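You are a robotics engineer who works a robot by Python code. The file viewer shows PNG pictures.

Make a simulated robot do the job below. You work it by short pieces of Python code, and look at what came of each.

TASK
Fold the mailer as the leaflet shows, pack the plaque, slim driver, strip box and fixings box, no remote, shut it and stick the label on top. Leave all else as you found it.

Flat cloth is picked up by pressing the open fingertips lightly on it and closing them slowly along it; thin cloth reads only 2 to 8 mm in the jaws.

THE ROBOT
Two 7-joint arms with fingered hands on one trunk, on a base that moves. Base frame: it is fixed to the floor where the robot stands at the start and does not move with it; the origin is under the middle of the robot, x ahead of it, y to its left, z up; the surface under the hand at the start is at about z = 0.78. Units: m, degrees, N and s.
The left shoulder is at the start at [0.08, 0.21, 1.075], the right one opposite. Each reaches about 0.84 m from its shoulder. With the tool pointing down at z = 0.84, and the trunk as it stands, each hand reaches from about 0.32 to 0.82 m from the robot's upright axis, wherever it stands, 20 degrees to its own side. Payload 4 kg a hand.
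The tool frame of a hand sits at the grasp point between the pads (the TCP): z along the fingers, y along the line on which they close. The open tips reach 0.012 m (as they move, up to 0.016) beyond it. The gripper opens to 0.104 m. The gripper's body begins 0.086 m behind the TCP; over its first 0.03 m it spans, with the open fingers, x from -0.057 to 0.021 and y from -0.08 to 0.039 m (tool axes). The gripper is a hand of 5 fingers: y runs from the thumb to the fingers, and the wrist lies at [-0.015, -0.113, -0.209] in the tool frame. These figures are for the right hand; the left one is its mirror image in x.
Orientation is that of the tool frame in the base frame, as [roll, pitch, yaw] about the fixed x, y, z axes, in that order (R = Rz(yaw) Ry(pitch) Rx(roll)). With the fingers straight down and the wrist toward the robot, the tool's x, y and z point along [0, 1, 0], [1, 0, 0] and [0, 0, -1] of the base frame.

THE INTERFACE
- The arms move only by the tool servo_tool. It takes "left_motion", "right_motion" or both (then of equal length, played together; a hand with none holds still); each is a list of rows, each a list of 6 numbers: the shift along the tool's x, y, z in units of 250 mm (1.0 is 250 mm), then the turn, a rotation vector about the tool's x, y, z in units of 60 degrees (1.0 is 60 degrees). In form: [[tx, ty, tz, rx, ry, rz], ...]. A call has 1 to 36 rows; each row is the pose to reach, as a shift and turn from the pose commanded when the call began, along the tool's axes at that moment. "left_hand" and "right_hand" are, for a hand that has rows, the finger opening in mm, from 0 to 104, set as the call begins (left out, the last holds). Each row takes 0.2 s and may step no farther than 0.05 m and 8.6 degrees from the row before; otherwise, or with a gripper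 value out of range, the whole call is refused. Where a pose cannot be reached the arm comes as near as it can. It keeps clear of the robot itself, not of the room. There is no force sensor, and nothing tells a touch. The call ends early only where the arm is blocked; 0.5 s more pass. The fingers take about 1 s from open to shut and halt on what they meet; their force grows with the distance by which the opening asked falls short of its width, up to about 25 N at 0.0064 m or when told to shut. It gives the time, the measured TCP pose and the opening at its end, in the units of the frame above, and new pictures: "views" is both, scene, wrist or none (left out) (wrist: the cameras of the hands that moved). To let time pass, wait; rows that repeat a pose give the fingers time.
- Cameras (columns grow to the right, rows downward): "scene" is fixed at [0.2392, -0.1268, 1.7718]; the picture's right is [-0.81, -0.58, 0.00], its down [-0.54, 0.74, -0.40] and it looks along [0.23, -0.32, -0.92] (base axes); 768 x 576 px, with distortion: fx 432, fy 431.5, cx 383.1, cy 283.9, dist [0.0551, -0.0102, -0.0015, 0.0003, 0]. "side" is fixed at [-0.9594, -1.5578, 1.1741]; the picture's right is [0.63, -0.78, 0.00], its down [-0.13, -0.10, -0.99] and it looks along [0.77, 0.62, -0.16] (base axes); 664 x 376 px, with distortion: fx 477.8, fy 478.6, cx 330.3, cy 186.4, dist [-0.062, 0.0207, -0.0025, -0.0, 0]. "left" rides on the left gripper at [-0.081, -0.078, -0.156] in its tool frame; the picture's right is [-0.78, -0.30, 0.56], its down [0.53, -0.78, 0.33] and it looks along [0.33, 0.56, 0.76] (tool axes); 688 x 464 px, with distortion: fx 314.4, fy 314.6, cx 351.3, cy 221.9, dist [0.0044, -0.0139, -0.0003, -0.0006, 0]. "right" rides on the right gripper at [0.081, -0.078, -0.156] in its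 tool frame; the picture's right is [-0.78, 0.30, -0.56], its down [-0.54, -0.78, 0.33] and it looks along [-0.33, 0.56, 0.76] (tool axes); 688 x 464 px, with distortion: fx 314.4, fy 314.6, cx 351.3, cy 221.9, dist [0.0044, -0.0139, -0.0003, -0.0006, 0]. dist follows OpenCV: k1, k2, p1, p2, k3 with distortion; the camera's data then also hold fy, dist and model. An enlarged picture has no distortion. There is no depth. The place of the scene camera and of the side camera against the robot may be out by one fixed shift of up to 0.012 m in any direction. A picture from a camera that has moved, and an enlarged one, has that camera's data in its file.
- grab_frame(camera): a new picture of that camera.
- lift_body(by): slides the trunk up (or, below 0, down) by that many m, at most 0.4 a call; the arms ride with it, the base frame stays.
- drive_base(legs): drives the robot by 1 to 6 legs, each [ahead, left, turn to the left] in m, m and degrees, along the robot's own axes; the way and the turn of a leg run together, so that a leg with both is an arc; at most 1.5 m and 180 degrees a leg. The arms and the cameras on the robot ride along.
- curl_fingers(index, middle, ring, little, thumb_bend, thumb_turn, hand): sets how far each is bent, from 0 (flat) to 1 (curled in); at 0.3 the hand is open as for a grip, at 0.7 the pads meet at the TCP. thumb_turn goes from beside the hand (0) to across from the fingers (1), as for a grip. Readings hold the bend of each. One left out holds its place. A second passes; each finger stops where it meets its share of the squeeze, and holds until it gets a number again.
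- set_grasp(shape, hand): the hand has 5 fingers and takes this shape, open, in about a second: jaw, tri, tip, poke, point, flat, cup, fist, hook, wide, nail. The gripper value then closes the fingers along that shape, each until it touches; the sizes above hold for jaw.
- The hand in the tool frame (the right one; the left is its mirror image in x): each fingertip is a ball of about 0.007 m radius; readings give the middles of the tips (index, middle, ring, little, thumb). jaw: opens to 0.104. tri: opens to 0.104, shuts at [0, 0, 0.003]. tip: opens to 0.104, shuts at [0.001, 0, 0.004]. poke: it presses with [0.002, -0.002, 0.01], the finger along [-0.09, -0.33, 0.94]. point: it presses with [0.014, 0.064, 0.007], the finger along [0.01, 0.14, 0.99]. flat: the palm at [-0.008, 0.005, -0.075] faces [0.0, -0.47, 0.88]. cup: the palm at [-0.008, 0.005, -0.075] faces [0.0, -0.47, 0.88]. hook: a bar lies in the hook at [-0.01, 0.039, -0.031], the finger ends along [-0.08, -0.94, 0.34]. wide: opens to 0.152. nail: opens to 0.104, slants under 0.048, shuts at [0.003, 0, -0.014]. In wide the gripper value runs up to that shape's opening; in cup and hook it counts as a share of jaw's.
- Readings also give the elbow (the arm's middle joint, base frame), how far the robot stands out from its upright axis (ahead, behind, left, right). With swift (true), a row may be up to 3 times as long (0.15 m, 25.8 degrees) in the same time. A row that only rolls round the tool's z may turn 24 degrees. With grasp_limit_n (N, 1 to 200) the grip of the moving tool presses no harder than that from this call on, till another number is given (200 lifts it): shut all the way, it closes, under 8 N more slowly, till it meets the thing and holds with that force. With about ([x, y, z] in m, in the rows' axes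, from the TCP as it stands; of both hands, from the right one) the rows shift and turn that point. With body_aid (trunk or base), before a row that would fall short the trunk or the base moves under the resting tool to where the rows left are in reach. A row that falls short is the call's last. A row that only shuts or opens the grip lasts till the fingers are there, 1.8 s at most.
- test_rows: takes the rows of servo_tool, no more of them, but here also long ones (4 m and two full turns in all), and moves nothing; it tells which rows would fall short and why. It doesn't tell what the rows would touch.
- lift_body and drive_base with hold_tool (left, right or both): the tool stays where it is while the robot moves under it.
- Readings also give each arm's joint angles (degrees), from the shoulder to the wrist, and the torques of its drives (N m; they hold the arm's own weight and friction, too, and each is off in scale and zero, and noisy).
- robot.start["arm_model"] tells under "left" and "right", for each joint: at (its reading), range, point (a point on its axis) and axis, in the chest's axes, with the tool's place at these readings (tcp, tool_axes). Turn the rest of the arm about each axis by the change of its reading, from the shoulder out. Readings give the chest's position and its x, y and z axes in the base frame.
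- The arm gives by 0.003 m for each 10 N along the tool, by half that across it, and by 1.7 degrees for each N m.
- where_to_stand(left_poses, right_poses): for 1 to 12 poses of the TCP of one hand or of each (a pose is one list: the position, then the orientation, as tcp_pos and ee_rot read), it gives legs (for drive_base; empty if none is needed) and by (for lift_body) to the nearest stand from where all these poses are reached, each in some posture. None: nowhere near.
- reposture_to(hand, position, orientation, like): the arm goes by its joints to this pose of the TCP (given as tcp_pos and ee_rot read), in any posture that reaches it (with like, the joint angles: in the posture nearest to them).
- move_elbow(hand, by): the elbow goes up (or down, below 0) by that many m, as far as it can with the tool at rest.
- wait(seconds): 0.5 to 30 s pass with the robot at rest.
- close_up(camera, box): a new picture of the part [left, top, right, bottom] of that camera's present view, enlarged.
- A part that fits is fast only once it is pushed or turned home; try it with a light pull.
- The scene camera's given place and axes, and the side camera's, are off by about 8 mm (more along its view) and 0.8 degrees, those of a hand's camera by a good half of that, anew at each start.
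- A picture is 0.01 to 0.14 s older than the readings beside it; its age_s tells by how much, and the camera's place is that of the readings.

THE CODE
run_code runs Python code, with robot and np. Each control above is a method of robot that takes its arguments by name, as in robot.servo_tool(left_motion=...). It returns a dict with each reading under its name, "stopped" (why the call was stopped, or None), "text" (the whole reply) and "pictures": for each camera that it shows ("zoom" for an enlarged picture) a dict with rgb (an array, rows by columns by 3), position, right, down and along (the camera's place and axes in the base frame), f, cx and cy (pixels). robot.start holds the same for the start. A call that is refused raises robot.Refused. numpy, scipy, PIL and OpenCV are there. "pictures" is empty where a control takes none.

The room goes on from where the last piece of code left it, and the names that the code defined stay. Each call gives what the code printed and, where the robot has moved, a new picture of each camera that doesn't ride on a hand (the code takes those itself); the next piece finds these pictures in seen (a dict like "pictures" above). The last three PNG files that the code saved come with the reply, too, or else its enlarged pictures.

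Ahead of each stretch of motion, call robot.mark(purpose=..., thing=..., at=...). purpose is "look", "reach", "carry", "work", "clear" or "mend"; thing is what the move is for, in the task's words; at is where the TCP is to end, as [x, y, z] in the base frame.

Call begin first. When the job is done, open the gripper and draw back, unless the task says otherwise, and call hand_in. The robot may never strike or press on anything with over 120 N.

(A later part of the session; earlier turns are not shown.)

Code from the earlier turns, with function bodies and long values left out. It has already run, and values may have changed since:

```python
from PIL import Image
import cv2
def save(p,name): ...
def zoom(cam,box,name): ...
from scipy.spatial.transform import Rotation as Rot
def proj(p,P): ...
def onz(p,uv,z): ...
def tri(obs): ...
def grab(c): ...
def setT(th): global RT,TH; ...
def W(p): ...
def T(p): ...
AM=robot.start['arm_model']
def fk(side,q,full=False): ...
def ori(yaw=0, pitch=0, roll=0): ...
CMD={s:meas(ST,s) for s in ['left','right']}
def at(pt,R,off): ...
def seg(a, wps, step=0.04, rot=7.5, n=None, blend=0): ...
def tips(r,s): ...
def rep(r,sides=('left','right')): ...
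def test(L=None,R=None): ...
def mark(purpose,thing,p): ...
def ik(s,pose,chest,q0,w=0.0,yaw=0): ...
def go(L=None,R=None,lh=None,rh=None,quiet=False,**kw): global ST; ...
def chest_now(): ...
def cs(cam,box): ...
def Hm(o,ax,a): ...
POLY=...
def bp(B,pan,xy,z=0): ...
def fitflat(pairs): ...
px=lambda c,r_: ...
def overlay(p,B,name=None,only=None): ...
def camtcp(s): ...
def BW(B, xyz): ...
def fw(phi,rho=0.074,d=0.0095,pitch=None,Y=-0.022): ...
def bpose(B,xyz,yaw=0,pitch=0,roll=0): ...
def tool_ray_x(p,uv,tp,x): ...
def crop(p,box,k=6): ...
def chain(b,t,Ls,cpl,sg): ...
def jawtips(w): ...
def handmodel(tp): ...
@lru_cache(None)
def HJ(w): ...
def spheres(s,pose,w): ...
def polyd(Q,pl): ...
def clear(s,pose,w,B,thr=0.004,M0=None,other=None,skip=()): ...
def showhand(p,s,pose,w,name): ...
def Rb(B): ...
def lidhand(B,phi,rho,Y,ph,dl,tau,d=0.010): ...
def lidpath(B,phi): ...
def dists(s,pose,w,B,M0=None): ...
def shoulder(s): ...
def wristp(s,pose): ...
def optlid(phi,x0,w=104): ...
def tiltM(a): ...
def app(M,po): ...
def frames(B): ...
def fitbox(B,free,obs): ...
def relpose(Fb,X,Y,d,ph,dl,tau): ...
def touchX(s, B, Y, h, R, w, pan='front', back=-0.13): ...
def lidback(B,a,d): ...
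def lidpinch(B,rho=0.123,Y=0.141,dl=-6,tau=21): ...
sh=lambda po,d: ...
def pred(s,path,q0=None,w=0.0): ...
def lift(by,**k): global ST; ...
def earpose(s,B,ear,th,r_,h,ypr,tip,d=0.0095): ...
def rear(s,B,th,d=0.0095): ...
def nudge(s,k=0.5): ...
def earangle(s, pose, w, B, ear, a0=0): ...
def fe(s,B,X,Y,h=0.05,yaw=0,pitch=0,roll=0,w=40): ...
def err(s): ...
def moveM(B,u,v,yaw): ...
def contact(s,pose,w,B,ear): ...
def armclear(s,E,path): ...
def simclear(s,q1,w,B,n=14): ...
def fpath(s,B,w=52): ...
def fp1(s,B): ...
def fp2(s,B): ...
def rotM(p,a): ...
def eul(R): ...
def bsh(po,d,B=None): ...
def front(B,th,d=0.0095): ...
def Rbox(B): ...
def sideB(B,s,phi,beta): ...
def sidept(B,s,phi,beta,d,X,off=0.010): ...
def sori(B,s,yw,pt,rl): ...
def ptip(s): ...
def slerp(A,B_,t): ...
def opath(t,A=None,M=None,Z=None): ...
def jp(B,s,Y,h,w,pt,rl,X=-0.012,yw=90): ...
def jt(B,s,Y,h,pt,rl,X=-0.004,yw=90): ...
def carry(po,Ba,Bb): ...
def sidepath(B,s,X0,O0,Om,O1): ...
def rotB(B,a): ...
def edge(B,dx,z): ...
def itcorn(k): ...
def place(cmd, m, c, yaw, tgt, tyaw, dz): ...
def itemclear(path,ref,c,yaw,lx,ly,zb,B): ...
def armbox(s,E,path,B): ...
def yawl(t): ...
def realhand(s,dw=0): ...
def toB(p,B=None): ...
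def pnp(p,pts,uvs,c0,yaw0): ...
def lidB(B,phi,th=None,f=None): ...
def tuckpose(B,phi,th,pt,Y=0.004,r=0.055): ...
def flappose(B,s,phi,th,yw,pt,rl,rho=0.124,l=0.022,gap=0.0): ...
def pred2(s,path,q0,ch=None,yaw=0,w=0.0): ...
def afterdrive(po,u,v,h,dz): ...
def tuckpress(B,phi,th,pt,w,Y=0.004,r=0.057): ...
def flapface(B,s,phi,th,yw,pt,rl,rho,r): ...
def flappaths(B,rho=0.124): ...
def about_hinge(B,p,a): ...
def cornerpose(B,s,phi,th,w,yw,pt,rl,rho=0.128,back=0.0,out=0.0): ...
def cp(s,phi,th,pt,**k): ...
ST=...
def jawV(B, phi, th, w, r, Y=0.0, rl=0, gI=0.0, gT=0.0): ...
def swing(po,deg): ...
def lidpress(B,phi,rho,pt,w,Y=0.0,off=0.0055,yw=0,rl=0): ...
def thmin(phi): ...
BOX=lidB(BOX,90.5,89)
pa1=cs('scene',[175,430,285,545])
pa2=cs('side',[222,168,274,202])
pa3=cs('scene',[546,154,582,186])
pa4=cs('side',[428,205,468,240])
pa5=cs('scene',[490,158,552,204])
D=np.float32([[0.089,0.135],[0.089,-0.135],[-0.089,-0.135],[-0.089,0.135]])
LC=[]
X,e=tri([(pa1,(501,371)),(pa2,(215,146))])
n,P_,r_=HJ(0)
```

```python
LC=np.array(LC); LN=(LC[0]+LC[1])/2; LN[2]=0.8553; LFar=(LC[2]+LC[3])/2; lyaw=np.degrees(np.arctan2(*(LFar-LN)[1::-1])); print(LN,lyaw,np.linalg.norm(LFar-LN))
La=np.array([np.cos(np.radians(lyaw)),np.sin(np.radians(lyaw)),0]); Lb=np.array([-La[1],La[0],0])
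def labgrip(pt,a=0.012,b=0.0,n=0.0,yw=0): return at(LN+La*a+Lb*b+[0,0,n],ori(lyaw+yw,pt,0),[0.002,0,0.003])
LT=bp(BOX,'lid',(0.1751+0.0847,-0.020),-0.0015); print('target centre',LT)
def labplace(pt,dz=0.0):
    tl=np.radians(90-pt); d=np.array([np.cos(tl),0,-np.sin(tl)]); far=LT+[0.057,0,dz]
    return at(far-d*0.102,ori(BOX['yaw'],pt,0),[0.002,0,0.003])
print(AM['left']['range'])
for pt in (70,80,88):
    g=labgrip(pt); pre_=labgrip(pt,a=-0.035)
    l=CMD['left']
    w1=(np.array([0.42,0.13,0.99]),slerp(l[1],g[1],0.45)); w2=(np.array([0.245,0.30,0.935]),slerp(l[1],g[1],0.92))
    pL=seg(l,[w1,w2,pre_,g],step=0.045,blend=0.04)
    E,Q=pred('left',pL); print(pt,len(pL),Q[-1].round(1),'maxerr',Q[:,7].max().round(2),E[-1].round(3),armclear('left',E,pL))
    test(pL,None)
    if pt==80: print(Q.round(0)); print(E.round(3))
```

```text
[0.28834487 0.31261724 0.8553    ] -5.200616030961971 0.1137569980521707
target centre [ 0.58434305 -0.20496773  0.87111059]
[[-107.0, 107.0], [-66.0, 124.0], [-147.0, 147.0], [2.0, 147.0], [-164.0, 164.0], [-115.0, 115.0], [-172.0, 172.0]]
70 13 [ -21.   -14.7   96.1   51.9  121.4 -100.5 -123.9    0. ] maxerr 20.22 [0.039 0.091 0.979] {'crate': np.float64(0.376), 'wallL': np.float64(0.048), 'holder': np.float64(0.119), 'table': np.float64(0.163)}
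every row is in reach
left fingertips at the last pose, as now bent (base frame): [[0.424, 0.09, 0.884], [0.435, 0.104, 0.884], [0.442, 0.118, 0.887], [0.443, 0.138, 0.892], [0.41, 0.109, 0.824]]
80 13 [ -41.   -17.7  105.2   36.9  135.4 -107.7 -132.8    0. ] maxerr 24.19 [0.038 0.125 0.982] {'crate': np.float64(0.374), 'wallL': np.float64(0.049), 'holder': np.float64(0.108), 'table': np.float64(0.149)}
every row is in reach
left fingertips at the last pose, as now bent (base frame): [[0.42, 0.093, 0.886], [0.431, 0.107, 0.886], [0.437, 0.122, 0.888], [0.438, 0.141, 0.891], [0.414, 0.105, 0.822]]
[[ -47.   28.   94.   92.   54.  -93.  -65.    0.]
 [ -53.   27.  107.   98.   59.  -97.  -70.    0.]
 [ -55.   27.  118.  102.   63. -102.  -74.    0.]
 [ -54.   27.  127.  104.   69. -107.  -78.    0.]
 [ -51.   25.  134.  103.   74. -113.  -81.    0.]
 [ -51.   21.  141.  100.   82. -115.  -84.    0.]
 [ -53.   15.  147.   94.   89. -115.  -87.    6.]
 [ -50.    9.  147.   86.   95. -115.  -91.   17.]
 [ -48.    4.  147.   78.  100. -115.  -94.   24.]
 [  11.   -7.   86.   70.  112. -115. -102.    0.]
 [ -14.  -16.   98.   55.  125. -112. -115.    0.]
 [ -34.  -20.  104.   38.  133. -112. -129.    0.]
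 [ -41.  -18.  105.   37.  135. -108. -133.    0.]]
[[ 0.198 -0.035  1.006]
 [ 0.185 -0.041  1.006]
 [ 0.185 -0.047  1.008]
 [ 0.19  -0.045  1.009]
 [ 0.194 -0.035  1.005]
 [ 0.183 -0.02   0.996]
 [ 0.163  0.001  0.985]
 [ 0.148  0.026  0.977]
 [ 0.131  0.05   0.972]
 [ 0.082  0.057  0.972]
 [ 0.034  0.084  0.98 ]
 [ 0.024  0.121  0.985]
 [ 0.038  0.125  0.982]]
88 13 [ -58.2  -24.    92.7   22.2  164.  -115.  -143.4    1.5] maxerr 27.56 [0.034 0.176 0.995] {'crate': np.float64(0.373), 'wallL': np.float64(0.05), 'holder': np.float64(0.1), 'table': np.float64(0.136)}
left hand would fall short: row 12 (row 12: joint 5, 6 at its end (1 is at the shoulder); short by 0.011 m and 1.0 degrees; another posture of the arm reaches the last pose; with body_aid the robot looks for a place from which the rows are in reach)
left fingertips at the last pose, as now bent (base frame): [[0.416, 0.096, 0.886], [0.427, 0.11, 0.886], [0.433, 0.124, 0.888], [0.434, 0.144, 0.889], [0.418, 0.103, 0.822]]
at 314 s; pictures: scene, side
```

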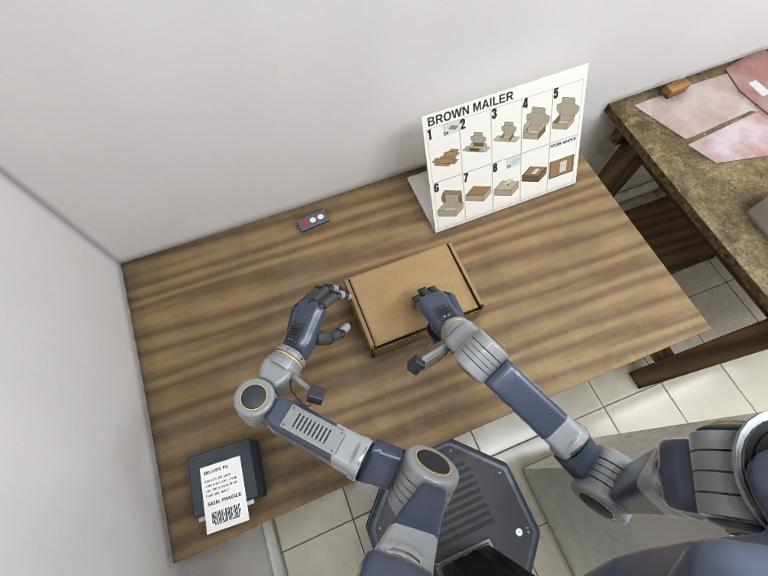

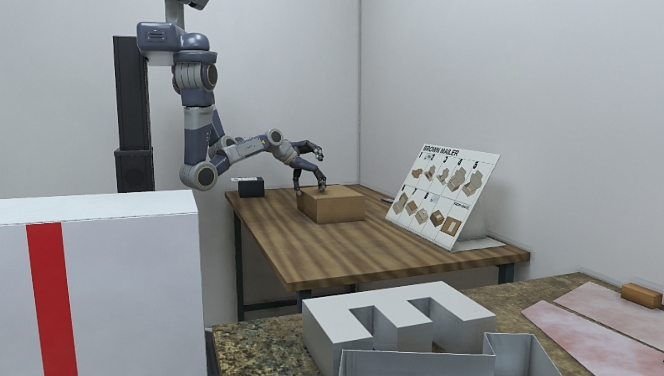

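```python
lo,hi=np.array(AM['left']['range']).T
def runik(s,path,c,q0,yaw=0,w=3.0):
    q=np.array(q0,float); E=[];Q=[]
    for po in path:
        q,e,pts=ik(s,po,c,q,w,yaw); E.append(pts[3]); Q.append(np.r_[q,e])
    return np.array(E),np.array(Q)
c0_,y0_=chest_now(); print(c0_,y0_)
g=labgrip(78); pre_=labgrip(78,a=-0.035); pl_=labplace(72)
res=[]
for du in (-0.08,-0.14,-0.20):
  for dv in (0.0,0.08,0.16):
    for dz in (0,-0.08,-0.16):
        c=c0_+[du,dv,dz]; l=(CMD['left'][0]+[du,dv,max(dz,-0.0)],CMD['left'][1])
        w2=(np.array([0.245,0.29,0.93]),slerp(l[1],g[1],0.9))
        p1=seg(l,[w2,pre_,g],n=7); up=(g[0]+[0,0,0.07],slerp(g[1],pl_[1],0.5)); p2=seg(g,[up,(pl_[0]+[-0.03,0,0.04],pl_[1]),pl_],n=8)
        E,Q=runik('left',p1+p2,c,ST['left_joint angles'])
        mg=np.minimum(Q[:,:7]-lo,hi-Q[:,:7]).min(0); el=np.linalg.norm(E[:,:2]-c[:2],axis=1).min()
        print(du,dv,dz,'err',Q[:,7].max().round(1),'margin',mg.round(0),'elbow-axis',el.round(2),'qg',Q[6,:7].round(0),'qp',Q[-1,:7].round(0),'Ez',E[-1].round(2))
```

```text
[ 0.03623246 -0.12805393  1.2701    ] -0.10000000000000142
-0.08 0.0 0 err 51.8 margin [17. 49.  0. 39. 25. 11.  0.] elbow-axis 0.07 qg [ -55.  -15.  108.   41.  139.  -95. -135.] qp [ -69.   58.  134.   53.   90.  -69. -172.] Ez [ 0.11 -0.16  1.12]
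-0.08 0.0 -0.08 err 32.5 margin [ 2.  0. 72. 38. 38. 17.  0.] elbow-axis 0.01 qg [  22.    1.   61.   66.  113.  -98. -112.] qp [ 105.  -66.  -50.   65.   92.  -63. -172.] Ez [ 0.09 -0.19  1.08]
-0.08 0.0 -0.16 err 23.6 margin [12.  0. 77. 26. 39. 26.  0.] elbow-axis 0.02 qg [  18.   -6.   58.   85.  121.  -86. -101.] qp [  95.  -66.  -65.   77.  103.  -46. -172.] Ez [ 0.04 -0.19  1.  ]
-0.08 0.08 0 err 91.8 margin [ 0. 59.  0. 49. 43.  0.  0.] elbow-axis 0.01 qg [ -34.   11.  133.   54.   94. -112. -128.] qp [ -72.   60.  131.   51.   90.  -63. -172.] Ez [ 0.1  -0.09  1.13]
-0.08 0.08 -0.08 err 73.5 margin [ 5.  0. 90. 34. 37. 22.  0.] elbow-axis 0.03 qg [  47.  -16.   21.   78.  125.  -89. -121.] qp [ 102.  -66.  -54.   62.   93.  -58. -172.] Ez [ 0.08 -0.11  1.08]
-0.08 0.08 -0.16 err 64.0 margin [12.  0. 76. 22. 37. 28.  0.] elbow-axis 0.05 qg [  50.  -20.   19.   96.  124.  -81. -108.] qp [  95.  -66.  -69.   72.  102.  -43. -172.] Ez [ 0.04 -0.11  0.99]
-0.08 0.16 0 err 133.0 margin [ 0. 58.  0. 46. 41.  0.  0.] elbow-axis 0.01 qg [ -46.   17.  147.   54.   87. -115. -135.] qp [ -74.   61.  127.   48.   90.  -58. -172.] Ez [ 0.09 -0.02  1.14]
-0.08 0.16 -0.08 err 114.9 margin [ 6.  0. 86. 30. 37. 23.  0.] elbow-axis 0.04 qg [  57.  -28.    5.   85.  125.  -87. -128.] qp [ 101.  -66.  -60.   57.   93.  -52. -172.] Ez [ 0.07 -0.03  1.08]
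-0.08 0.16 -0.16 err 104.4 margin [12.  0. 71. 16. 37. 28.  0.] elbow-axis 0.04 qg [  58.  -34.    5.  104.  124.  -80. -117.] qp [  95.  -66.  -74.   66.  101.  -39. -172.] Ez [ 0.04 -0.03  0.99]
-0.14 0.0 0 err 73.7 margin [ 0. 10. 78. 35. 38. 11.  0.] elbow-axis 0.07 qg [  53.   13.   28.   37.  107.  -99. -132.] qp [ 107.  -50.  -69.   55.  111.  -50. -172.] Ez [ 0.02 -0.15  1.08]
-0.14 0.0 -0.08 err 45.8 margin [ 0.  0. 79. 41. 44. 22.  0.] elbow-axis 0.04 qg [  27.    4.   48.   64.  114.  -90. -116.] qp [ 107.  -58.  -68.   61.  104.  -49. -172.] Ez [ 0.03 -0.17  1.04]
-0.14 0.0 -0.16 err 27.5 margin [ 1.  0. 71. 31. 46. 31.  0.] elbow-axis 0.04 qg [  21.   -0.   49.   82.  117.  -80. -104.] qp [ 106.  -66.  -70.   67.   99.  -45. -172.] Ez [ 0.03 -0.19  0.99]
-0.14 0.08 0 err 107.1 margin [ 0.  5. 80. 49. 39. 21.  0.] elbow-axis 0.04 qg [  42.   -3.   18.   51.  125.  -90. -137.] qp [ 107.  -55.  -67.   52.  104.  -49. -172.] Ez [ 0.03 -0.08  1.1 ]
-0.14 0.08 -0.08 err 82.5 margin [ 0.  0. 81. 38. 39. 29.  0.] elbow-axis 0.02 qg [  52.  -11.    7.   75.  125.  -81. -124.] qp [ 107.  -63.  -66.   57.   97.  -48. -172.] Ez [ 0.04 -0.1   1.06]
-0.14 0.08 -0.16 err 67.4 margin [ 2.  0. 71. 25. 41. 35.  0.] elbow-axis 0.02 qg [  52.  -14.    7.   94.  122.  -73. -111.] qp [ 105.  -66.  -74.   62.   99.  -41. -172.] Ez [ 0.03 -0.11  0.99]
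-0.14 0.16 0 err 142.3 margin [17. 61.  0. 40. 55.  0.  0.] elbow-axis 0.07 qg [ -59.   21.  147.   59.   96. -103. -136.] qp [ -66.   60.  118.   42.   90.  -52. -172.] Ez [ 0.07 -0.    1.13]
-0.14 0.16 -0.08 err 122.4 margin [ 0.  0. 79. 33. 40. 32.  0.] elbow-axis 0.01 qg [  62.  -22.   -8.   82.  124.  -78. -131.] qp [ 107.  -65.  -68.   53.   94.  -45. -172.] Ez [ 0.04 -0.02  1.07]
-0.14 0.16 -0.16 err 108.0 margin [ 2.  0. 66. 20. 42. 37.  0.] elbow-axis 0.02 qg [  60.  -27.   -7.  101.  121.  -70. -120.] qp [ 105.  -66.  -80.   57.  100.  -36. -172.] Ez [ 0.03 -0.03  0.99]
-0.2 0.0 0 err 110.2 margin [ 0. 17. 69. 28. 26. 19.  0.] elbow-axis 0.12 qg [  44.   19.   35.   30.  105.  -95. -136.] qp [ 107.  -48.  -78.   57.  117.  -41. -172.] Ez [-0.04 -0.14  1.07]
-0.2 0.0 -0.08 err 81.2 margin [ 0.  9. 67. 44. 37. 28.  0.] elbow-axis 0.09 qg [  22.   11.   48.   58.  111.  -85. -120.] qp [ 107.  -54.  -80.   62.  112.  -37. -172.] Ez [-0.03 -0.16  1.02]
-0.2 0.0 -0.16 err 58.1 margin [ 0.  0. 61. 35. 48. 34.  0.] elbow-axis 0.09 qg [  19.    7.   45.   77.  114.  -74. -107.] qp [ 107.  -61.  -83.   67.  107.  -33. -172.] Ez [-0.03 -0.17  0.97]
-0.2 0.08 0 err 136.6 margin [ 0. 11. 71. 43. 34. 29.  0.] elbow-axis 0.09 qg [   4.    6.   55.   45.  122.  -86. -139.] qp [ 107.  -53.  -76.   54.  110.  -40. -172.] Ez [-0.03 -0.07  1.09]
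-0.2 0.08 -0.08 err 108.6 margin [ 0.  3. 69. 41. 35. 38.  0.] elbow-axis 0.06 qg [  51.   -4.   -1.   70.  129.  -72. -128.] qp [ 107.  -59.  -78.   58.  106.  -37. -172.] Ez [-0.03 -0.09  1.04]
-0.2 0.08 -0.16 err 86.5 margin [ 0.  0. 66. 30. 40. 36.  0.] elbow-axis 0.06 qg [  51.   -8.   -2.   89.  124.  -63. -115.] qp [ 107.  -66.  -80.   62.  101.  -33. -172.] Ez [-0.02 -0.11  0.99]
-0.2 0.16 0 err 170.3 margin [ 0.  7. 71. 48. 27. 32.  0.] elbow-axis 0.07 qg [  65.   -7.  -25.   54.  137.  -78. -149.] qp [ 107.  -57.  -76.   50.  105.  -39. -172.] Ez [-0.03 -0.    1.11]
-0.2 0.16 -0.08 err 143.9 margin [ 0.  0. 69. 37. 36. 40.  0.] elbow-axis 0.04 qg [  66.  -15.  -22.   78.  128.  -69. -135.] qp [ 107.  -63.  -78.   54.  101.  -36. -172.] Ez [-0.03 -0.02  1.06]
-0.2 0.16 -0.16 err 123.7 margin [ 0.  0. 61. 25. 42. 37.  0.] elbow-axis 0.04 qg [  63.  -20.  -20.   96.  122.  -60. -123.] qp [ 107.  -66.  -85.   57.  101.  -30. -172.] Ez [-0.02 -0.03  0.99]
at 314 s; pictures: none, as the robot has not moved
```

```python
up=(g[0]+[0,0,0.07],slerp(g[1],pl_[1],0.5)); p2=seg(g,[up,(pl_[0]+[-0.03,0,0.04],pl_[1]),pl_],n=8)
p1=[(np.array([0.235,0.30,0.90]),g[1]),pre_,g]
for du in (0,-0.08,-0.16):
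  for dv in (0.0,0.08):
    for dz in (0,-0.08,-0.16):
        c=c0_+[du,dv,dz]
        E,Q=runik('left',p1+p2,c,[30,10,30,70,-45,90,45],w=6)
        mg=np.minimum(Q[:,:7]-lo,hi-Q[:,:7]).min(0); el=np.linalg.norm(E[:,:2]-c[:2],axis=1).min()
        print(du,dv,dz,'err',Q[:,7].max().round(1),'margin',mg.round(0),'elbow-axis',el.round(2),'qg',Q[2,:7].round(0),E[2].round(2),'qp',Q[-1,:7].round(0),E[-1].round(2))
print(AM['left'])
```

```text
0 0.0 0 err 0.3 margin [ 59.  28.  81.  35. 102.  10. 110.] elbow-axis 0.16 qg [-40. -31.  66.  40. -11.  99.  36.] [-0.02  0.17  1.02] qp [-48.  15. -11.  49.  60.  71. -52.] [0.16 0.04 0.98]
0 0.0 -0.08 err 0.1 margin [66. 21. 81. 37. 97. 20. 96.] elbow-axis 0.12 qg [-17. -32.  65.  66. -23.  88.  52.] [-0.05  0.12  0.94] qp [-41.  11. -17.  69.  66.  64. -68.] [0.15 0.06 0.89]
0 0.0 -0.16 err 0.2 margin [62. 16. 77. 20. 86. 26. 78.] elbow-axis 0.09 qg [ -4. -31.  67.  85. -32.  82.  68.] [-0.05  0.08  0.86] qp [-41.  12. -17.  84.  74.  58. -84.] [0.15 0.06 0.81]
0 0.08 0 err 0.2 margin [ 46.  23. 103.  24.  95.  15. 108.] elbow-axis 0.16 qg [-17. -31.  44.  54. -14.  94.  30.] [-0.05  0.2   1.02] qp [-61.  32.  -1.  26.  59.  78. -49.] [0.18 0.04 1.  ]
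0 0.08 -0.08 err 0.1 margin [ 51.  15. 100.  37.  90.  21.  92.] elbow-axis 0.11 qg [  5. -35.  42.  78. -27.  86.  47.] [-0.07  0.13  0.95] qp [-56.  25. -10.  52.  69.  71. -68.] [0.18 0.08 0.91]
0 0.08 -0.16 err 0.3 margin [53.  8. 98. 20. 84. 24. 77.] elbow-axis 0.08 qg [ 21. -35.  42.  96. -36.  82.  64.] [-0.05  0.09  0.87] qp [-54.  25. -12.  68.  75.  65. -83.] [0.18 0.08 0.83]
-0.08 0.0 0 err 0.4 margin [ 32.  40.  85.  31.  81.   1. 107.] elbow-axis 0.19 qg [ 68.   9.  20.  41. -75. 106.  52.] [0.05 0.11 0.97] qp [-46.  27.   1.  33.  47.  66. -42.] [ 0.12 -0.    0.99]
-0.08 0.0 -0.08 err 0.1 margin [ 66.  36.  77.  42.  97.  30. 101.] elbow-axis 0.16 qg [-29. -26.  70.  66. -24.  79.  49.] [-0.1   0.14  0.92] qp [-41.  21.  -7.  57.  59.  56. -60.] [0.1  0.03 0.9 ]
-0.08 0.0 -0.16 err 0.1 margin [66. 35. 78. 26. 84. 37. 82.] elbow-axis 0.15 qg [-16. -24.  69.  85. -34.  72.  65.] [-0.1   0.1   0.84] qp [-41.  21.  -6.  72.  70.  48. -77.] [0.1  0.03 0.82]
-0.08 0.08 0 err 6.6 margin [ 55.  34.  97.   0. 104.  25. 115.] elbow-axis 0.18 qg [-27. -24.  50.  54. -14.  85.  29.] [-0.09  0.21  1.  ] qp [-52.  47.   3.   2.  47.  77. -37.] [0.16 0.   1.05]
-0.08 0.08 -0.08 err 0.1 margin [ 55.  31. 105.  35.  95.  33. 100.] elbow-axis 0.15 qg [ -2. -27.  41.  78. -28.  75.  44.] [-0.11  0.15  0.93] qp [-52.  35.  -2.  37.  58.  64. -58.] [0.13 0.04 0.93]
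-0.08 0.08 -0.16 err 0.1 margin [ 57.  28. 100.  24.  86.  37.  82.] elbow-axis 0.13 qg [ 14. -27.  37.  96. -39.  70.  61.] [-0.11  0.11  0.85] qp [-50.  33.  -4.  55.  68.  56. -75.] [0.13 0.05 0.85]
-0.16 0.0 0 err 6.5 margin [ 41.  53. 115.   0.  94.  14. 112.] elbow-axis 0.19 qg [ 63.  13.   5.  35. -62.  94.  45.] [-0.02  0.13  0.97] qp [-38.  47.   1.   2.  37.  69. -29.] [ 0.12 -0.04  1.05]
-0.16 0.0 -0.08 err 0.1 margin [ 54.  41.  66.  35. 105.  40. 110.] elbow-axis 0.2 qg [-53. -24.  81.  62. -17.  70.  43.] [-0.14  0.17  0.92] qp [-38.  35.   1.  37.  47.  52. -47.] [ 0.08 -0.01  0.93]
-0.16 0.0 -0.16 err 0.0 margin [67. 44. 66. 35. 89. 47. 91.] elbow-axis 0.19 qg [-40. -21.  81.  81. -31.  61.  59.] [-0.14  0.14  0.83] qp [-39.  33.   3.  55.  57.  42. -65.] [ 0.07 -0.01  0.85]
-0.16 0.08 0 err 39.6 margin [ 58.  43.  78.   0. 114.  33. 124.] elbow-axis 0.21 qg [-49. -17.  69.  50. -15.  78.  28.] [-0.12  0.22  0.98] qp [-45.  50.  10.   2.  35.  66. -36.] [0.11 0.01 1.06]
-0.16 0.08 -0.08 err 2.3 margin [ 62.  41.  98.   4. 102.  43. 107.] elbow-axis 0.18 qg [-17. -18.  49.  74. -28.  67.  42.] [-0.15  0.18  0.91] qp [-45.  54.   3.   6.  44.  65. -42.] [ 0.12 -0.    1.  ]
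-0.16 0.08 -0.16 err 0.1 margin [61. 40. 99. 32. 89. 50. 88.] elbow-axis 0.16 qg [  2. -18.  40.  92. -40.  59.  58.] [-0.15  0.15  0.83] qp [-46.  46.   3.  35.  55.  52. -61.] [0.09 0.02 0.89]
{'at': [-58.41, 62.06, 19.7, 96.9, -47.88, -115.31, 6.86], 'range': [[-107.0, 107.0], [-66.0, 124.0], [-147.0, 147.0], [2.0, 147.0], [-164.0, 164.0], [-115.0, 115.0], [-172.0, 172.0]], 'point': [[0.0779, 0.2121, 0.0698], [0.078, 0.212, -0.0002], [0.1198, 0.1442, -0.0421], [0.2068, -0.0101, -0.1567], [0.2402, -0.0048, -0.0647], [0.3335, -0.0264, 0.1154], [0.3758, -0.0265, 0.0596]], 'axis': [[-0.0018, 0.0019, 1.0], [-0.8518, -0.5238, -0.0006], [-0.4636, 0.7534, 0.4664], [-0.7198, -0.6272, 0.2976], [-0.4573, 0.1057, -0.883], [-0.0953, -0.993, -0.0696], [-0.6038, 0.0021, 0.7971]], 'slides': [False, False, False, False, False, False, False], 'tcp': [0.4475, -0.0419, -0.0935], 'tool_axes': [[0.0, 1.0, -0.0026], [1.0, 0.0, 0.0025], [0.0025, -0.0026, -1.0]]}
at 314 s; pictures: none, as the robot has not moved
```

```python
def fkpose(s,q,c=None):
    c=c0_ if c is None else c; P,A,pts,_=fk(s,q,True); return (P+c,A),pts+c
def simjoint(s,qa,qb,w,verbose=False):
    mins={}; 
    for t in np.linspace(0,1,21):
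        po,pts=fkpose(s,qa+(qb-qa)*t); n,Dd=dists(s,po,w,BOX)
        d={'table':Dd['table'].min(),'holder':min(Dd['holder'].min(),Dd['label'].min()),'wall':Dd['wallL'].min(),'box':min(Dd[k].min() for k in POLY)}
        for k in d: mins[k]=min(mins.get(k,1),d[k])
        if verbose and round(t*20)%2==0: print(round(t,2),po[0].round(3),np.round(eul(po[1])),pts[3].round(2),{k:round(float(v),3) for k,v in d.items()})
    return {k:round(float(v),3) for k,v in mins.items()}
qa=np.array(ST['left_joint angles'])
for pos,pt,yw in [((0.23,0.30,0.93),74,-5),((0.25,0.27,0.96),70,-5),((0.30,0.25,0.97),65,-5),((0.33,0.22,0.98),60,-8),((0.36,0.18,0.98),58,-10)]:
  for seed in ([-40,-31,66,45,-11,100,36],[10,-20,30,60,-40,95,45]):
    po=(np.array(pos),ori(yw,pt,0)); qb,e,pts=ik('left',po,c0_,np.array(seed,float),3.0,0)
    print(pos,pt,qb.round(0),round(e,1),pts[3].round(2),simjoint('left',qa,qb,49))
```

```text
(0.23, 0.3, 0.93) 74 [ -8. -38.  62.  67. -25.  94.  54.] 0.0 [-0.08  0.09  1.04] {'table': -0.014, 'holder': -0.015, 'wall': -0.016, 'box': 0.067}
(0.23, 0.3, 0.93) 74 [ -8. -37.  63.  67. -27.  95.  55.] 0.0 [-0.08  0.09  1.04] {'table': -0.014, 'holder': -0.015, 'wall': -0.017, 'box': 0.067}
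(0.25, 0.27, 0.96) 70 [  7. -38.  56.  83. -35.  87.  62.] 0.0 [-0.08  0.04  1.04] {'table': 0.022, 'holder': -0.012, 'wall': -0.018, 'box': 0.067}
(0.25, 0.27, 0.96) 70 [  8. -37.  57.  83. -37.  88.  63.] 0.0 [-0.07  0.04  1.04] {'table': 0.024, 'holder': -0.012, 'wall': -0.018, 'box': 0.067}
(0.3, 0.25, 0.97) 65 [ 13. -36.  49.  95. -44.  76.  67.] 0.0 [-0.06  0.03  1.03] {'table': 0.043, 'holder': 0.001, 'wall': -0.017, 'box': 0.067}
(0.3, 0.25, 0.97) 65 [ 17. -34.  49.  95. -47.  78.  69.] 0.0 [-0.05  0.02  1.03] {'table': 0.046, 'holder': 0.005, 'wall': -0.017, 'box': 0.067}
(0.33, 0.22, 0.98) 60 [ 17. -36.  43. 104. -53.  70.  74.] 0.0 [-0.06  0.02  1.04] {'table': 0.057, 'holder': 0.016, 'wall': -0.016, 'box': 0.067}
(0.33, 0.22, 0.98) 60 [ 21. -34.  42. 104. -57.  73.  76.] 0.0 [-0.05  0.01  1.03] {'table': 0.06, 'holder': 0.023, 'wall': -0.016, 'box': 0.067}
(0.36, 0.18, 0.98) 58 [ 19. -37.  33. 109. -58.  63.  73.] 0.0 [-0.06  0.01  1.04] {'table': 0.064, 'holder': 0.028, 'wall': -0.01, 'box': 0.067}
(0.36, 0.18, 0.98) 58 [ 26. -34.  31. 109. -63.  67.  76.] 0.0 [-0.05 -0.01  1.03] {'table': 0.067, 'holder': 0.033, 'wall': -0.014, 'box': 0.067}
at 314 s; pictures: none, as the robot has not moved
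```

```python
def sweep(s,qa,qb):
    Pp=np.array([fkpose(s,qa+(qb-qa)*t)[0][0] for t in np.linspace(0,1,21)]); a,b=Pp[0],Pp[-1]; d=b-a
    t=np.clip((Pp-a)@d/(d@d+1e-9),0,1); return np.linalg.norm(Pp-a-t[:,None]*d,axis=1).max().round(3),(min(a[2],b[2])-Pp[:,2].min()).round(3),np.linalg.norm(np.diff(Pp,axis=0),axis=1).sum().round(2)
out=[]
for pos in [(0.30,0.25,0.97),(0.40,0.15,0.98),(0.48,0.08,0.98),(0.36,0.22,1.03),(0.45,0.15,1.05)]:
  for pt in (50,65):
   for yw in (-25,-5):
    po=(np.array(pos),ori(yw,pt,0)); seen_=[]
    for seed in ([-60,-31,80,65,0,80,36],[10,-20,30,60,-40,75,45],[-60,10,10,90,60,60,-40],[-90,-10,100,90,30,60,0]):
        qb,e,pts=ik('left',po,c0_,np.array(seed,float),0.5,0)
        if e>0.5 or qb[5]<15 or any(abs(qb-k).max()<12 for k in seen_): continue
        seen_.append(qb); m=simjoint('left',qa,qb,49); sw=sweep('left',qa,qb)
        out.append((min(m.values()),pos,pt,yw,qb.round(0),pts[3].round(2),m,sw))
out.sort(key=lambda x:(-min(x[0],0.05),x[7][2]))
for o in out[:16]: print(o[1:4],o[4],o[5],o[6],[float(v) for v in o[7]])
```

```text
((0.48, 0.08, 0.98), 65, -5) [-55. -40.  28. 105.  54.  38. -33.] [-0.01  0.25  1.05] {'table': 0.096, 'holder': 0.115, 'wall': 0.218, 'box': 0.063} [0.102, 0.057, 0.26]
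((0.48, 0.08, 0.98), 50, -25) [-75. -60.  46. 110.  52.  20.  -9.] [0.03 0.34 1.13] {'table': 0.065, 'holder': 0.107, 'wall': 0.194, 'box': 0.056} [0.115, 0.093, 0.29]
((0.4, 0.15, 0.98), 50, -5) [-45. -64.  28. 119.  56.  28. -23.] [-0.09  0.27  1.16] {'table': 0.085, 'holder': 0.084, 'wall': 0.192, 'box': 0.067} [0.119, 0.071, 0.35]
((0.48, 0.08, 0.98), 50, -25) [-69. -54.  48. 110.  28.  15.  10.] [0.01 0.31 1.11] {'table': 0.055, 'holder': 0.094, 'wall': 0.194, 'box': 0.058} [0.138, 0.105, 0.35]
((0.45, 0.15, 1.05), 65, -5) [-50. -56.  37. 118.  52.  33. -19.] [-0.06  0.27  1.12] {'table': 0.095, 'holder': 0.108, 'wall': 0.194, 'box': 0.067} [0.134, 0.061, 0.37]
((0.4, 0.15, 0.98), 65, -5) [-51. -60.  23. 107.  47.  52. -17.] [-0.06  0.29  1.14] {'table': 0.067, 'holder': 0.082, 'wall': 0.199, 'box': 0.063} [0.139, 0.087, 0.38]
((0.48, 0.08, 0.98), 65, -5) [-25. -32.  18. 105.  13.  27.  -3.] [-0.05  0.15  1.03] {'table': 0.081, 'holder': 0.102, 'wall': 0.202, 'box': 0.067} [0.157, 0.076, 0.38]
((0.45, 0.15, 1.05), 65, -5) [-42. -51.  37. 118.  36.  27.  -7.] [-0.08  0.24  1.09] {'table': 0.09, 'holder': 0.09, 'wall': 0.185, 'box': 0.067} [0.154, 0.067, 0.41]
((0.45, 0.15, 1.05), 65, -5) [-27. -43.  35. 118.  -0.  22.  24.] [-0.08  0.17  1.06] {'table': 0.08, 'holder': 0.066, 'wall': 0.131, 'box': 0.067} [0.191, 0.081, 0.52]
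((0.48, 0.08, 0.98), 65, -5) [ 15. -29.  -0. 105. -38.  32.  37.] [-0.04  0.04  1.02] {'table': 0.071, 'holder': 0.07, 'wall': 0.094, 'box': 0.067} [0.242, 0.09, 0.61]
((0.48, 0.08, 0.98), 65, -25) [ -1. -20.  25.  99. -59.  53.  68.] [-0.    0.08  0.99] {'table': 0.068, 'holder': 0.07, 'wall': 0.049, 'box': 0.067} [0.279, 0.094, 0.75]
((0.45, 0.15, 1.05), 65, -25) [-63. -66.  49. 108.  27.  41.  21.] [-0.03  0.33  1.16] {'table': 0.048, 'holder': 0.052, 'wall': 0.123, 'box': 0.06} [0.195, 0.112, 0.51]
((0.48, 0.08, 0.98), 50, -5) [ 15. -29.  -1. 117. -95.  19.  93.] [-0.04  0.04  1.02] {'table': 0.07, 'holder': 0.056, 'wall': 0.048, 'box': 0.067} [0.272, 0.097, 0.74]
((0.48, 0.08, 0.98), 65, -25) [-76. -54.  41.  99.  41.  43.  -2.] [0.04 0.32 1.11] {'table': 0.047, 'holder': 0.069, 'wall': 0.193, 'box': 0.052} [0.139, 0.111, 0.33]
((0.45, 0.15, 1.05), 65, -25) [-58. -61.  51. 108.  14.  39.  31.] [-0.04  0.3   1.13] {'table': 0.047, 'holder': 0.046, 'wall': 0.123, 'box': 0.061} [0.208, 0.113, 0.56]
((0.45, 0.15, 1.05), 65, -25) [-48. -50.  56. 108. -12.  39.  52.] [-0.06  0.25  1.08] {'table': 0.048, 'holder': 0.046, 'wall': 0.087, 'box': 0.063} [0.228, 0.115, 0.64]
at 314 s; pictures: none, as the robot has not moved
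```

```python
out=[]
for pos in [(0.48,0.08,0.98),(0.46,0.10,1.0),(0.50,0.10,1.0),(0.44,0.12,0.99)]:
  for pt in (65,72):
   for yw,rl in ((-5,0),(5,0),(0,-12),(0,12)):
    po=(np.array(pos),ori(yw,pt,rl))
    for seed in ([-55,-40,28,105,54,38,-33],[-60,-30,35,100,70,45,-55]):
        qb,e,pts=ik('left',po,c0_,np.array(seed,float),0.5,0)
        if e>0.5 or qb[5]<30: continue
        out.append((pos,pt,yw,rl,qb,pts[3].round(2),sweep('left',qa,qb)))
out.sort(key=lambda x:x[6][2]+3*max(0,x[6][1]-0.03))
for o in out[:8]: print(o[:4],o[4].round(0),o[5],[float(v) for v in o[6]],simjoint('left',qa,o[4],49))
o=out[0]; RP=(np.array(o[0]),ori(o[2],o[1],o[3])); qb=o[4]
simjoint('left',qa,qb,49,True)
g=labgrip(76); pre_=labgrip(76,a=-0.035)
pL=seg(RP,[(np.array([0.262,0.29,0.935]),slerp(RP[1],g[1],0.7)),(pre_[0]+[-0.004,0,0.012],g[1]),pre_],step=0.045,blend=0.035)
E,Q=pred('left',pL+[g],q0=qb); print(Q.round(0)); print(E.round(2)); print(armclear('left',E,pL+[g]))
for po in pL+[g]: print(po[0].round(3),clear('left',po,36,BOX,0.015))
```

```text
((0.48, 0.08, 0.98), 65, 5, 0) [-56. -36.  22. 106.  68.  48. -53.] [0.   0.24 1.04] [0.082, 0.03, 0.23] {'table': 0.121, 'holder': 0.121, 'wall': 0.218, 'box': 0.065}
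((0.5, 0.1, 1.0), 65, 5, 0) [-56. -36.  30. 108.  70.  41. -53.] [0.   0.23 1.04] [0.081, 0.028, 0.23] {'table': 0.124, 'holder': 0.121, 'wall': 0.218, 'box': 0.066}
((0.5, 0.1, 1.0), 65, 0, 12) [-54. -32.  26. 108.  73.  45. -65.] [0.   0.22 1.02] [0.083, 0.019, 0.24] {'table': 0.132, 'holder': 0.121, 'wall': 0.218, 'box': 0.067}
((0.48, 0.08, 0.98), 65, 0, 12) [-54. -33.  19. 105.  71.  53. -64.] [0.01 0.22 1.03] [0.083, 0.022, 0.25] {'table': 0.129, 'holder': 0.121, 'wall': 0.218, 'box': 0.066}
((0.5, 0.1, 1.0), 65, 5, 0) [-44. -32.  25. 108.  60.  34. -47.] [-0.02  0.2   1.02] [0.093, 0.03, 0.25] {'table': 0.122, 'holder': 0.121, 'wall': 0.216, 'box': 0.067}
((0.5, 0.1, 1.0), 65, 0, 12) [-41. -29.  20. 108.  65.  39. -61.] [-0.01  0.19  1.02] [0.093, 0.02, 0.25] {'table': 0.131, 'holder': 0.121, 'wall': 0.217, 'box': 0.067}
((0.48, 0.08, 0.98), 65, 0, 12) [-42. -31.  14. 105.  63.  46. -61.] [-0.02  0.19  1.02] [0.097, 0.024, 0.26] {'table': 0.128, 'holder': 0.121, 'wall': 0.218, 'box': 0.067}
((0.48, 0.08, 0.98), 65, 5, 0) [-44. -34.  18. 106.  60.  42. -48.] [-0.02  0.21  1.03] [0.097, 0.034, 0.25] {'table': 0.119, 'holder': 0.121, 'wall': 0.218, 'box': 0.067}
0.0 [ 0.562 -0.023  0.961] [-22.  36. -37.] [ 0.22 -0.03  1.02] {'table': 0.152, 'holder': 0.121, 'wall': 0.218, 'box': 0.067}
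0.1 [ 0.581 -0.001  0.942] [-19.  34. -28.] [ 0.19 -0.01  1.  ] {'table': 0.134, 'holder': 0.125, 'wall': 0.223, 'box': 0.066}
0.2 [0.596 0.018 0.933] [-17.  35. -19.] [0.17 0.01 0.98] {'table': 0.124, 'holder': 0.13, 'wall': 0.231, 'box': 0.076}
0.3 [0.605 0.033 0.931] [-15.  37. -12.] [0.14 0.03 0.97] {'table': 0.121, 'holder': 0.134, 'wall': 0.243, 'box': 0.087}
0.4 [0.607 0.042 0.935] [-14.  41.  -5.] [0.11 0.06 0.97] {'table': 0.124, 'holder': 0.138, 'wall': 0.257, 'box': 0.096}
0.5 [0.603 0.047 0.942] [-14.  45.   0.] [0.09 0.09 0.97] {'table': 0.13, 'holder': 0.141, 'wall': 0.271, 'box': 0.103}
0.6 [0.591 0.049 0.951] [-13.  50.   4.] [0.07 0.12 0.98] {'table': 0.137, 'holder': 0.143, 'wall': 0.285, 'box': 0.107}
0.7 [0.572 0.051 0.96 ] [-11.  54.   6.] [0.04 0.15 0.98] {'table': 0.144, 'holder': 0.144, 'wall': 0.296, 'box': 0.111}
0.8 [0.547 0.055 0.968] [-8. 58.  6.] [0.03 0.18 1.  ] {'table': 0.151, 'holder': 0.143, 'wall': 0.305, 'box': 0.117}
0.9 [0.516 0.064 0.974] [-2. 62.  4.] [0.01 0.21 1.02] {'table': 0.147, 'holder': 0.145, 'wall': 0.31, 'box': 0.126}
1.0 [0.48 0.08 0.98] [ 5. 65.  0.] [0.   0.24 1.04] {'table': 0.143, 'holder': 0.152, 'wall': 0.311, 'box': 0.144}
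[[-57. -45.  21. 106.  64.  54. -43.   0.]
 [-57. -53.  19. 104.  61.  61. -34.   0.]
 [-57. -59.  17. 101.  58.  68. -26.   0.]
 [-57. -63.  16.  97.  55.  75. -18.   0.]
 [-54. -66.  16.  91.  50.  80. -10.   0.]
 [-47. -66.  19.  84.  41.  82.   1.   0.]
 [-48. -65.  19.  75.  40.  91.   7.   0.]
 [-51. -58.  20.  59.  40.  99.  13.   0.]
 [-56. -48.  23.  40.  40. 108.  18.   0.]
 [-60. -48.  26.  43.  42. 102.  16.   0.]]
[[-0.01  0.27  1.07]
 [-0.03  0.29  1.1 ]
 [-0.03  0.3   1.13]
 [-0.04  0.31  1.15]
 [-0.06  0.31  1.16]
 [-0.08  0.29  1.16]
 [-0.08  0.29  1.16]
 [-0.06  0.29  1.13]
 [-0.02  0.27  1.08]
 [-0.01  0.28  1.08]]
{'crate': np.float64(0.545), 'wallL': np.float64(0.048), 'holder': np.float64(0.138), 'table': np.float64(0.137)}
[0.45  0.109 0.974] 
[0.419 0.139 0.967] 
[0.389 0.168 0.961] 
[0.358 0.197 0.955] 
[0.328 0.227 0.949] 
[0.297 0.256 0.942] 
[0.268 0.285 0.93 ] 
[0.253 0.304 0.896] 
[0.25  0.314 0.856] middleT/label:14
[0.297 0.31  0.856] indexT/holder:3 middleT/holder:2 ringT/holder:4 littleT/holder:14 thumbT/holder:4 indexT/label:5 middleT/label:5 ringT/label:6 littleT/label:11 thumbM/label:-1 thumbT/label:-8
at 314 s; pictures: none, as the robot has not moved
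```

```python
RP=(np.array([0.48,0.08,0.98]),ori(0,65,12)); qb,e,pts=ik('left',RP,c0_,np.array([-42,-31,14,105,63,46,-61.]),0.5,0); print(qb.round(1),e,simjoint('left',qa,qb,49),sweep('left',qa,qb))
```

```text
[-40.8 -30.6  13.1 105.1  62.7  45.9 -60.3] 0.00019919452847965766 {'table': 0.127, 'holder': 0.121, 'wall': 0.218, 'box': 0.067} (np.float64(0.098), np.float64(0.024), np.float64(0.26))
at 314 s; pictures: none, as the robot has not moved
```

```python
mark('reach','label',pre_[0])
try:
    r=robot.reposture_to(hand='left',position=[float(v) for v in W(RP[0])],orientation=[float(v) for v in Rot.from_matrix(RT@RP[1]).as_euler('xyz',degrees=True)],like=[float(v) for v in qb])
    ST=r; CMD['left']=RP; rep(r)
except robot.Refused as e: print('refused',e)
pL=seg(CMD['left'],[(np.array([0.262,0.29,0.935]),slerp(RP[1],g[1],0.8)),(pre_[0]+[-0.004,0,0.012],g[1]),pre_],step=0.045,blend=0.035)
E,Q=pred('left',pL+[g]); print(Q.round(0)); print(E.round(2)); print(armclear('left',E,pL+[g]))
test(pL+[g],None)
# right hand: up and to the right of the box
rw=(np.array([0.60,-0.32,0.965]),ori(35,10,8))
pR=seg(CMD['right'],[bsh(CMD['right'],[0,0,0.045]),rw],n=len(pL),blend=0.03)
E,Q=pred('right',pR); print(Q.round(0)); print(E[-1]); print([clear('right',po,63,BOX,0.008) for po in pR])
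test(pL,pR)
```

```text
t 318.4 stopped None
left tcp [0.4793 0.0804 0.9788] err mm [-0.7  0.4 -1.2] deg 0.34 w 0.0488 elbow [-0.021  0.181  1.022]
   q [-37.8, -30.4, 11.9, 105.1, 60.5, 44.4, -58.7] tq [0.25, 0.07, 0.98, 6.08, -0.85, 0.64, -0.02]
right tcp [ 0.507  -0.1844  0.8728] err mm [-1.5  0.4  1.6] deg 0.43 w 0.0649 elbow [ 0.106 -0.326  0.969]
   q [-58.3, 4.5, 31.2, 100.3, -23.2, -63.8, 28.6] tq [0.97, 4.7, -0.21, 4.45, -0.12, 0.71, -0.14]
[[-42. -39.  15. 105.  56.  49. -48.   0.]
 [-45. -47.  17. 104.  53.  55. -37.   0.]
 [-47. -54.  18. 101.  50.  62. -28.   0.]
 [-48. -60.  18.  97.  48.  70. -19.   0.]
 [-49. -64.  17.  91.  46.  77. -11.   0.]
 [-50. -66.  17.  84.  45.  85.  -3.   0.]
 [-51. -65.  17.  74.  44.  93.   4.   0.]
 [-54. -59.  18.  58.  44. 101.  11.   0.]
 [-58. -49.  20.  39.  44. 108.  17.   0.]
 [-63. -48.  24.  43.  46. 103.  15.   0.]]
[[-0.04  0.21  1.05]
 [-0.06  0.24  1.08]
 [-0.07  0.27  1.11]
 [-0.07  0.28  1.14]
 [-0.07  0.29  1.15]
 [-0.07  0.3   1.16]
 [-0.07  0.3   1.16]
 [-0.05  0.29  1.13]
 [-0.02  0.28  1.09]
 [-0.    0.29  1.08]]
{'crate': np.float64(0.526), 'wallL': np.float64(0.048), 'holder': np.float64(0.146), 'table': np.float64(0.136)}
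every row is in reach
left fingertips at the last pose, as now bent (base frame): [[0.422, 0.091, 0.886], [0.433, 0.105, 0.886], [0.44, 0.12, 0.888], [0.44, 0.139, 0.892], [0.413, 0.106, 0.823]]
[[-57.   7.  32. 103. -22. -68.  25.   0.]
 [-54.   9.  33. 106. -17. -70.  16.   0.]
 [-49.  11.  36. 106.  -8. -70.   3.   0.]
 [-43.  14.  38. 105.   1. -71.  -9.   0.]
 [-37.  17.  40. 103.   8. -75. -21.   0.]
 [-30.  22.  40.  99.  14. -79. -31.   0.]
 [-24.  27.  41.  95.  17. -84. -40.   0.]
 [-17.  32.  40.  89.  20. -89. -47.   0.]
 [-11.  37.  40.  82.  21. -94. -54.   0.]]
[ 0.27503237 -0.29122886  1.02319661]
['', '', '', '', '', '', '', '', '']
every row is in reach
left fingertips at the last pose, as now bent (base frame): [[0.385, 0.12, 0.886], [0.396, 0.134, 0.886], [0.402, 0.148, 0.888], [0.403, 0.168, 0.892], [0.375, 0.135, 0.823]]
right fingertips at the last pose, as now bent (base frame): [[0.375, -0.582, 0.969], [0.376, -0.599, 0.967], [0.377, -0.616, 0.968], [0.378, -0.632, 0.978], [0.297, -0.592, 0.955]]
at 318 s; pictures: scene, side
```

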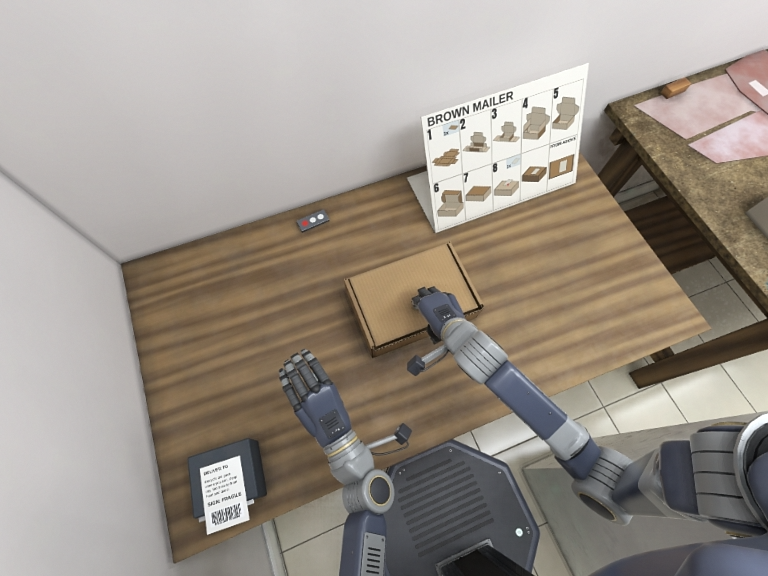

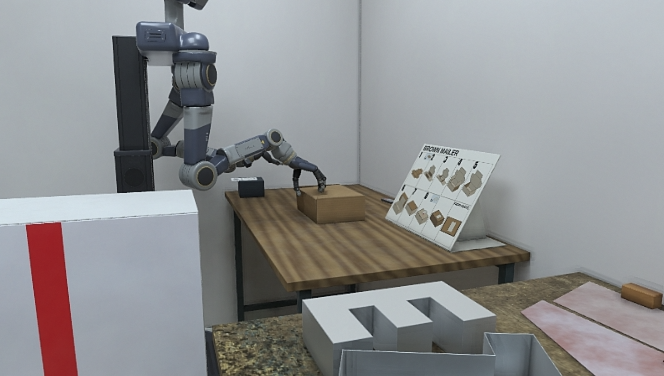

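```python
print([clear('left',po,44,BOX,0.012) for po in pL])
mark('reach','label',pre_[0])
r=go(pL,pR,lh=36)
pl=grab('left'); save(pl,'a.png')
ps1=cs('scene',[170,440,290,576]); save(ps1,'b.png')
ps3=cs('side',[305,170,375,230]); save(ps3,'c.png')
```

```text
['', '', '', '', '', '', '', '', '']
t 321.3 stopped None
left tcp [0.2511 0.318  0.8542] err mm [ 0.7  3.9 -1.8] deg 0.24 w 0.0373 elbow [-0.028  0.27   1.08 ]
   q [-54.9, -47.1, 26.3, 37.9, 37.3, 107.4, 20.1] tq [0.17, -7.82, 1.48, 0.74, 0.31, 1.06, 0.01]
right tcp [ 0.5982 -0.319   0.9635] err mm [-1.8  1.  -1.5] deg 0.3 w 0.0648 elbow [ 0.276 -0.282  1.026]
   q [-14.0, 37.6, 43.5, 83.7, 19.4, -94.5, -55.6] tq [1.32, 11.01, -1.8, 4.52, 0.94, 0.65, -0.16]
at 321 s; pictures: scene, side, a.png, b.png, c.png
```

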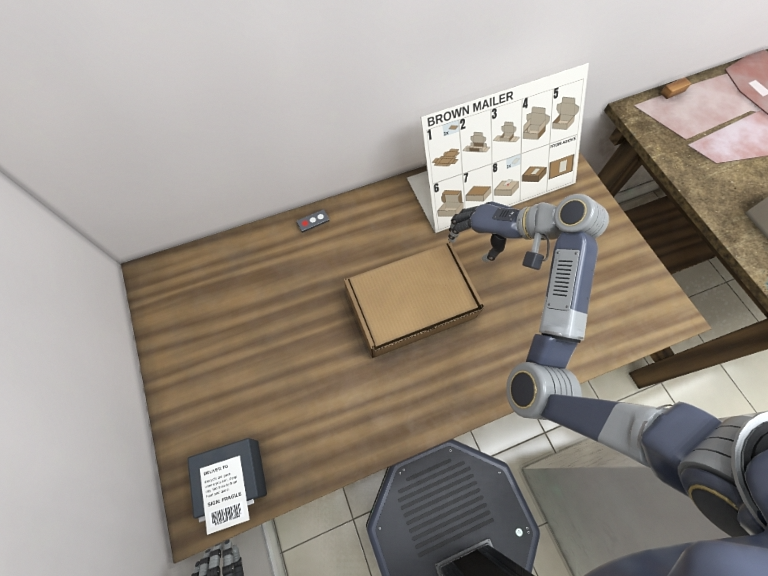

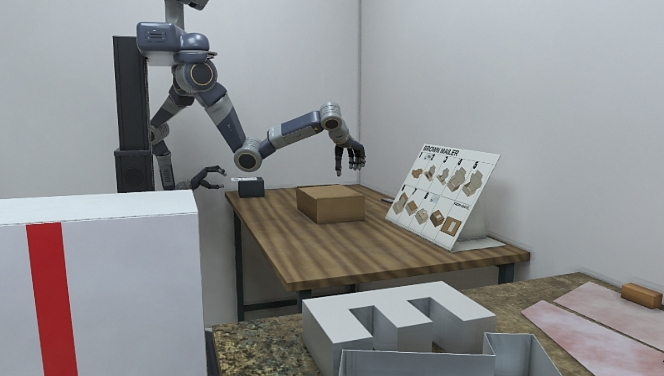

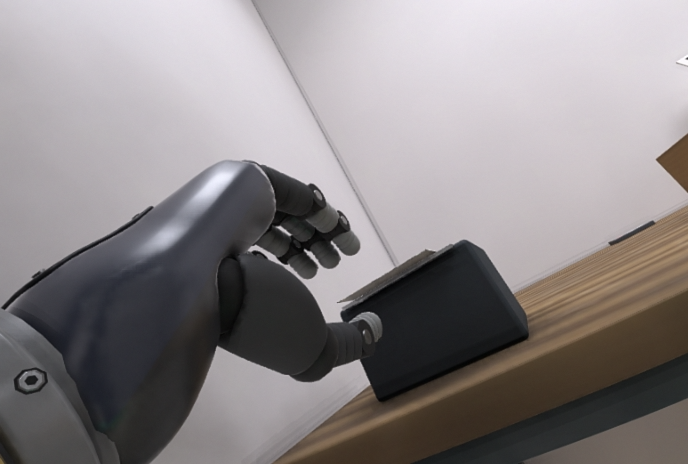

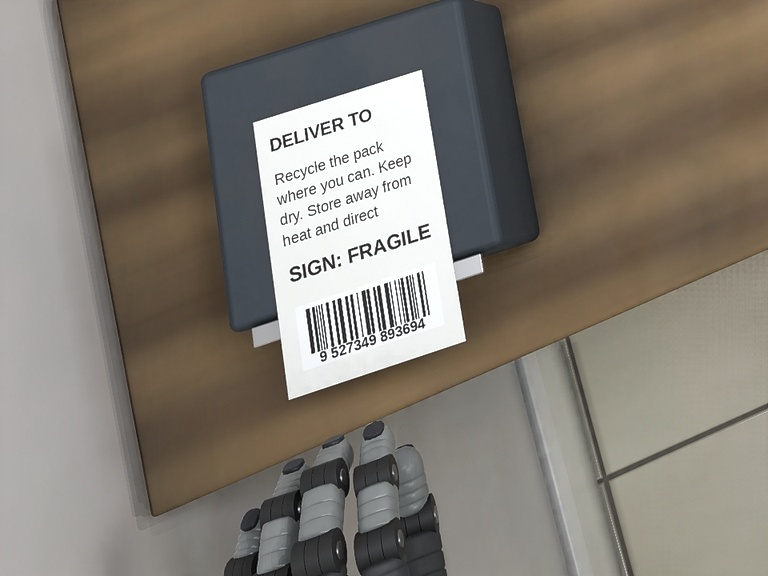

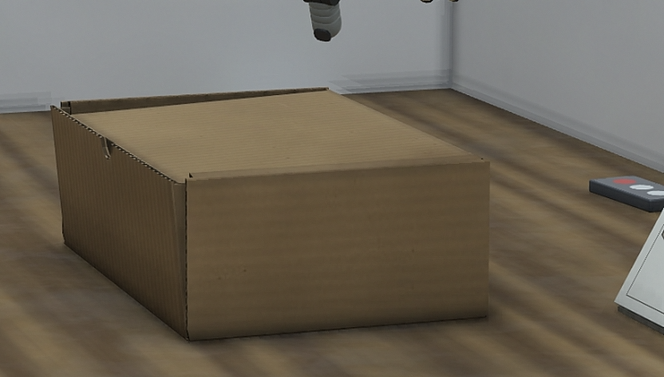

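```python
def dots(p,Pts,name,col=(0,255,255),r=3):
    im=p['rgb'].copy()
    for uv in proj(p,W(np.array(Pts))): cv2.circle(im,tuple((uv*16).astype(int)),r*16,col,1,cv2.LINE_AA,4)
    Image.fromarray(im).save(name)
tp=tips(ST,'left'); Pts=list(tp)+list(LC); print(tp.round(4))
pl=zoom('left',[290,200,490,340],'a.png'); dots(pl,Pts,'a.png')
ps1=cs('scene',[185,505,265,570]); dots(ps1,Pts,'b.png')
ps3=cs('side',[200,160,256,196]); dots(ps3,Pts,'c.png')
```

```text
[[0.2607 0.3112 0.8782]
 [0.2617 0.3282 0.8781]
 [0.2598 0.3439 0.8784]
 [0.2497 0.3606 0.8842]
 [0.2478 0.3186 0.8283]]
at 321 s; pictures: a.png, b.png, c.png
```

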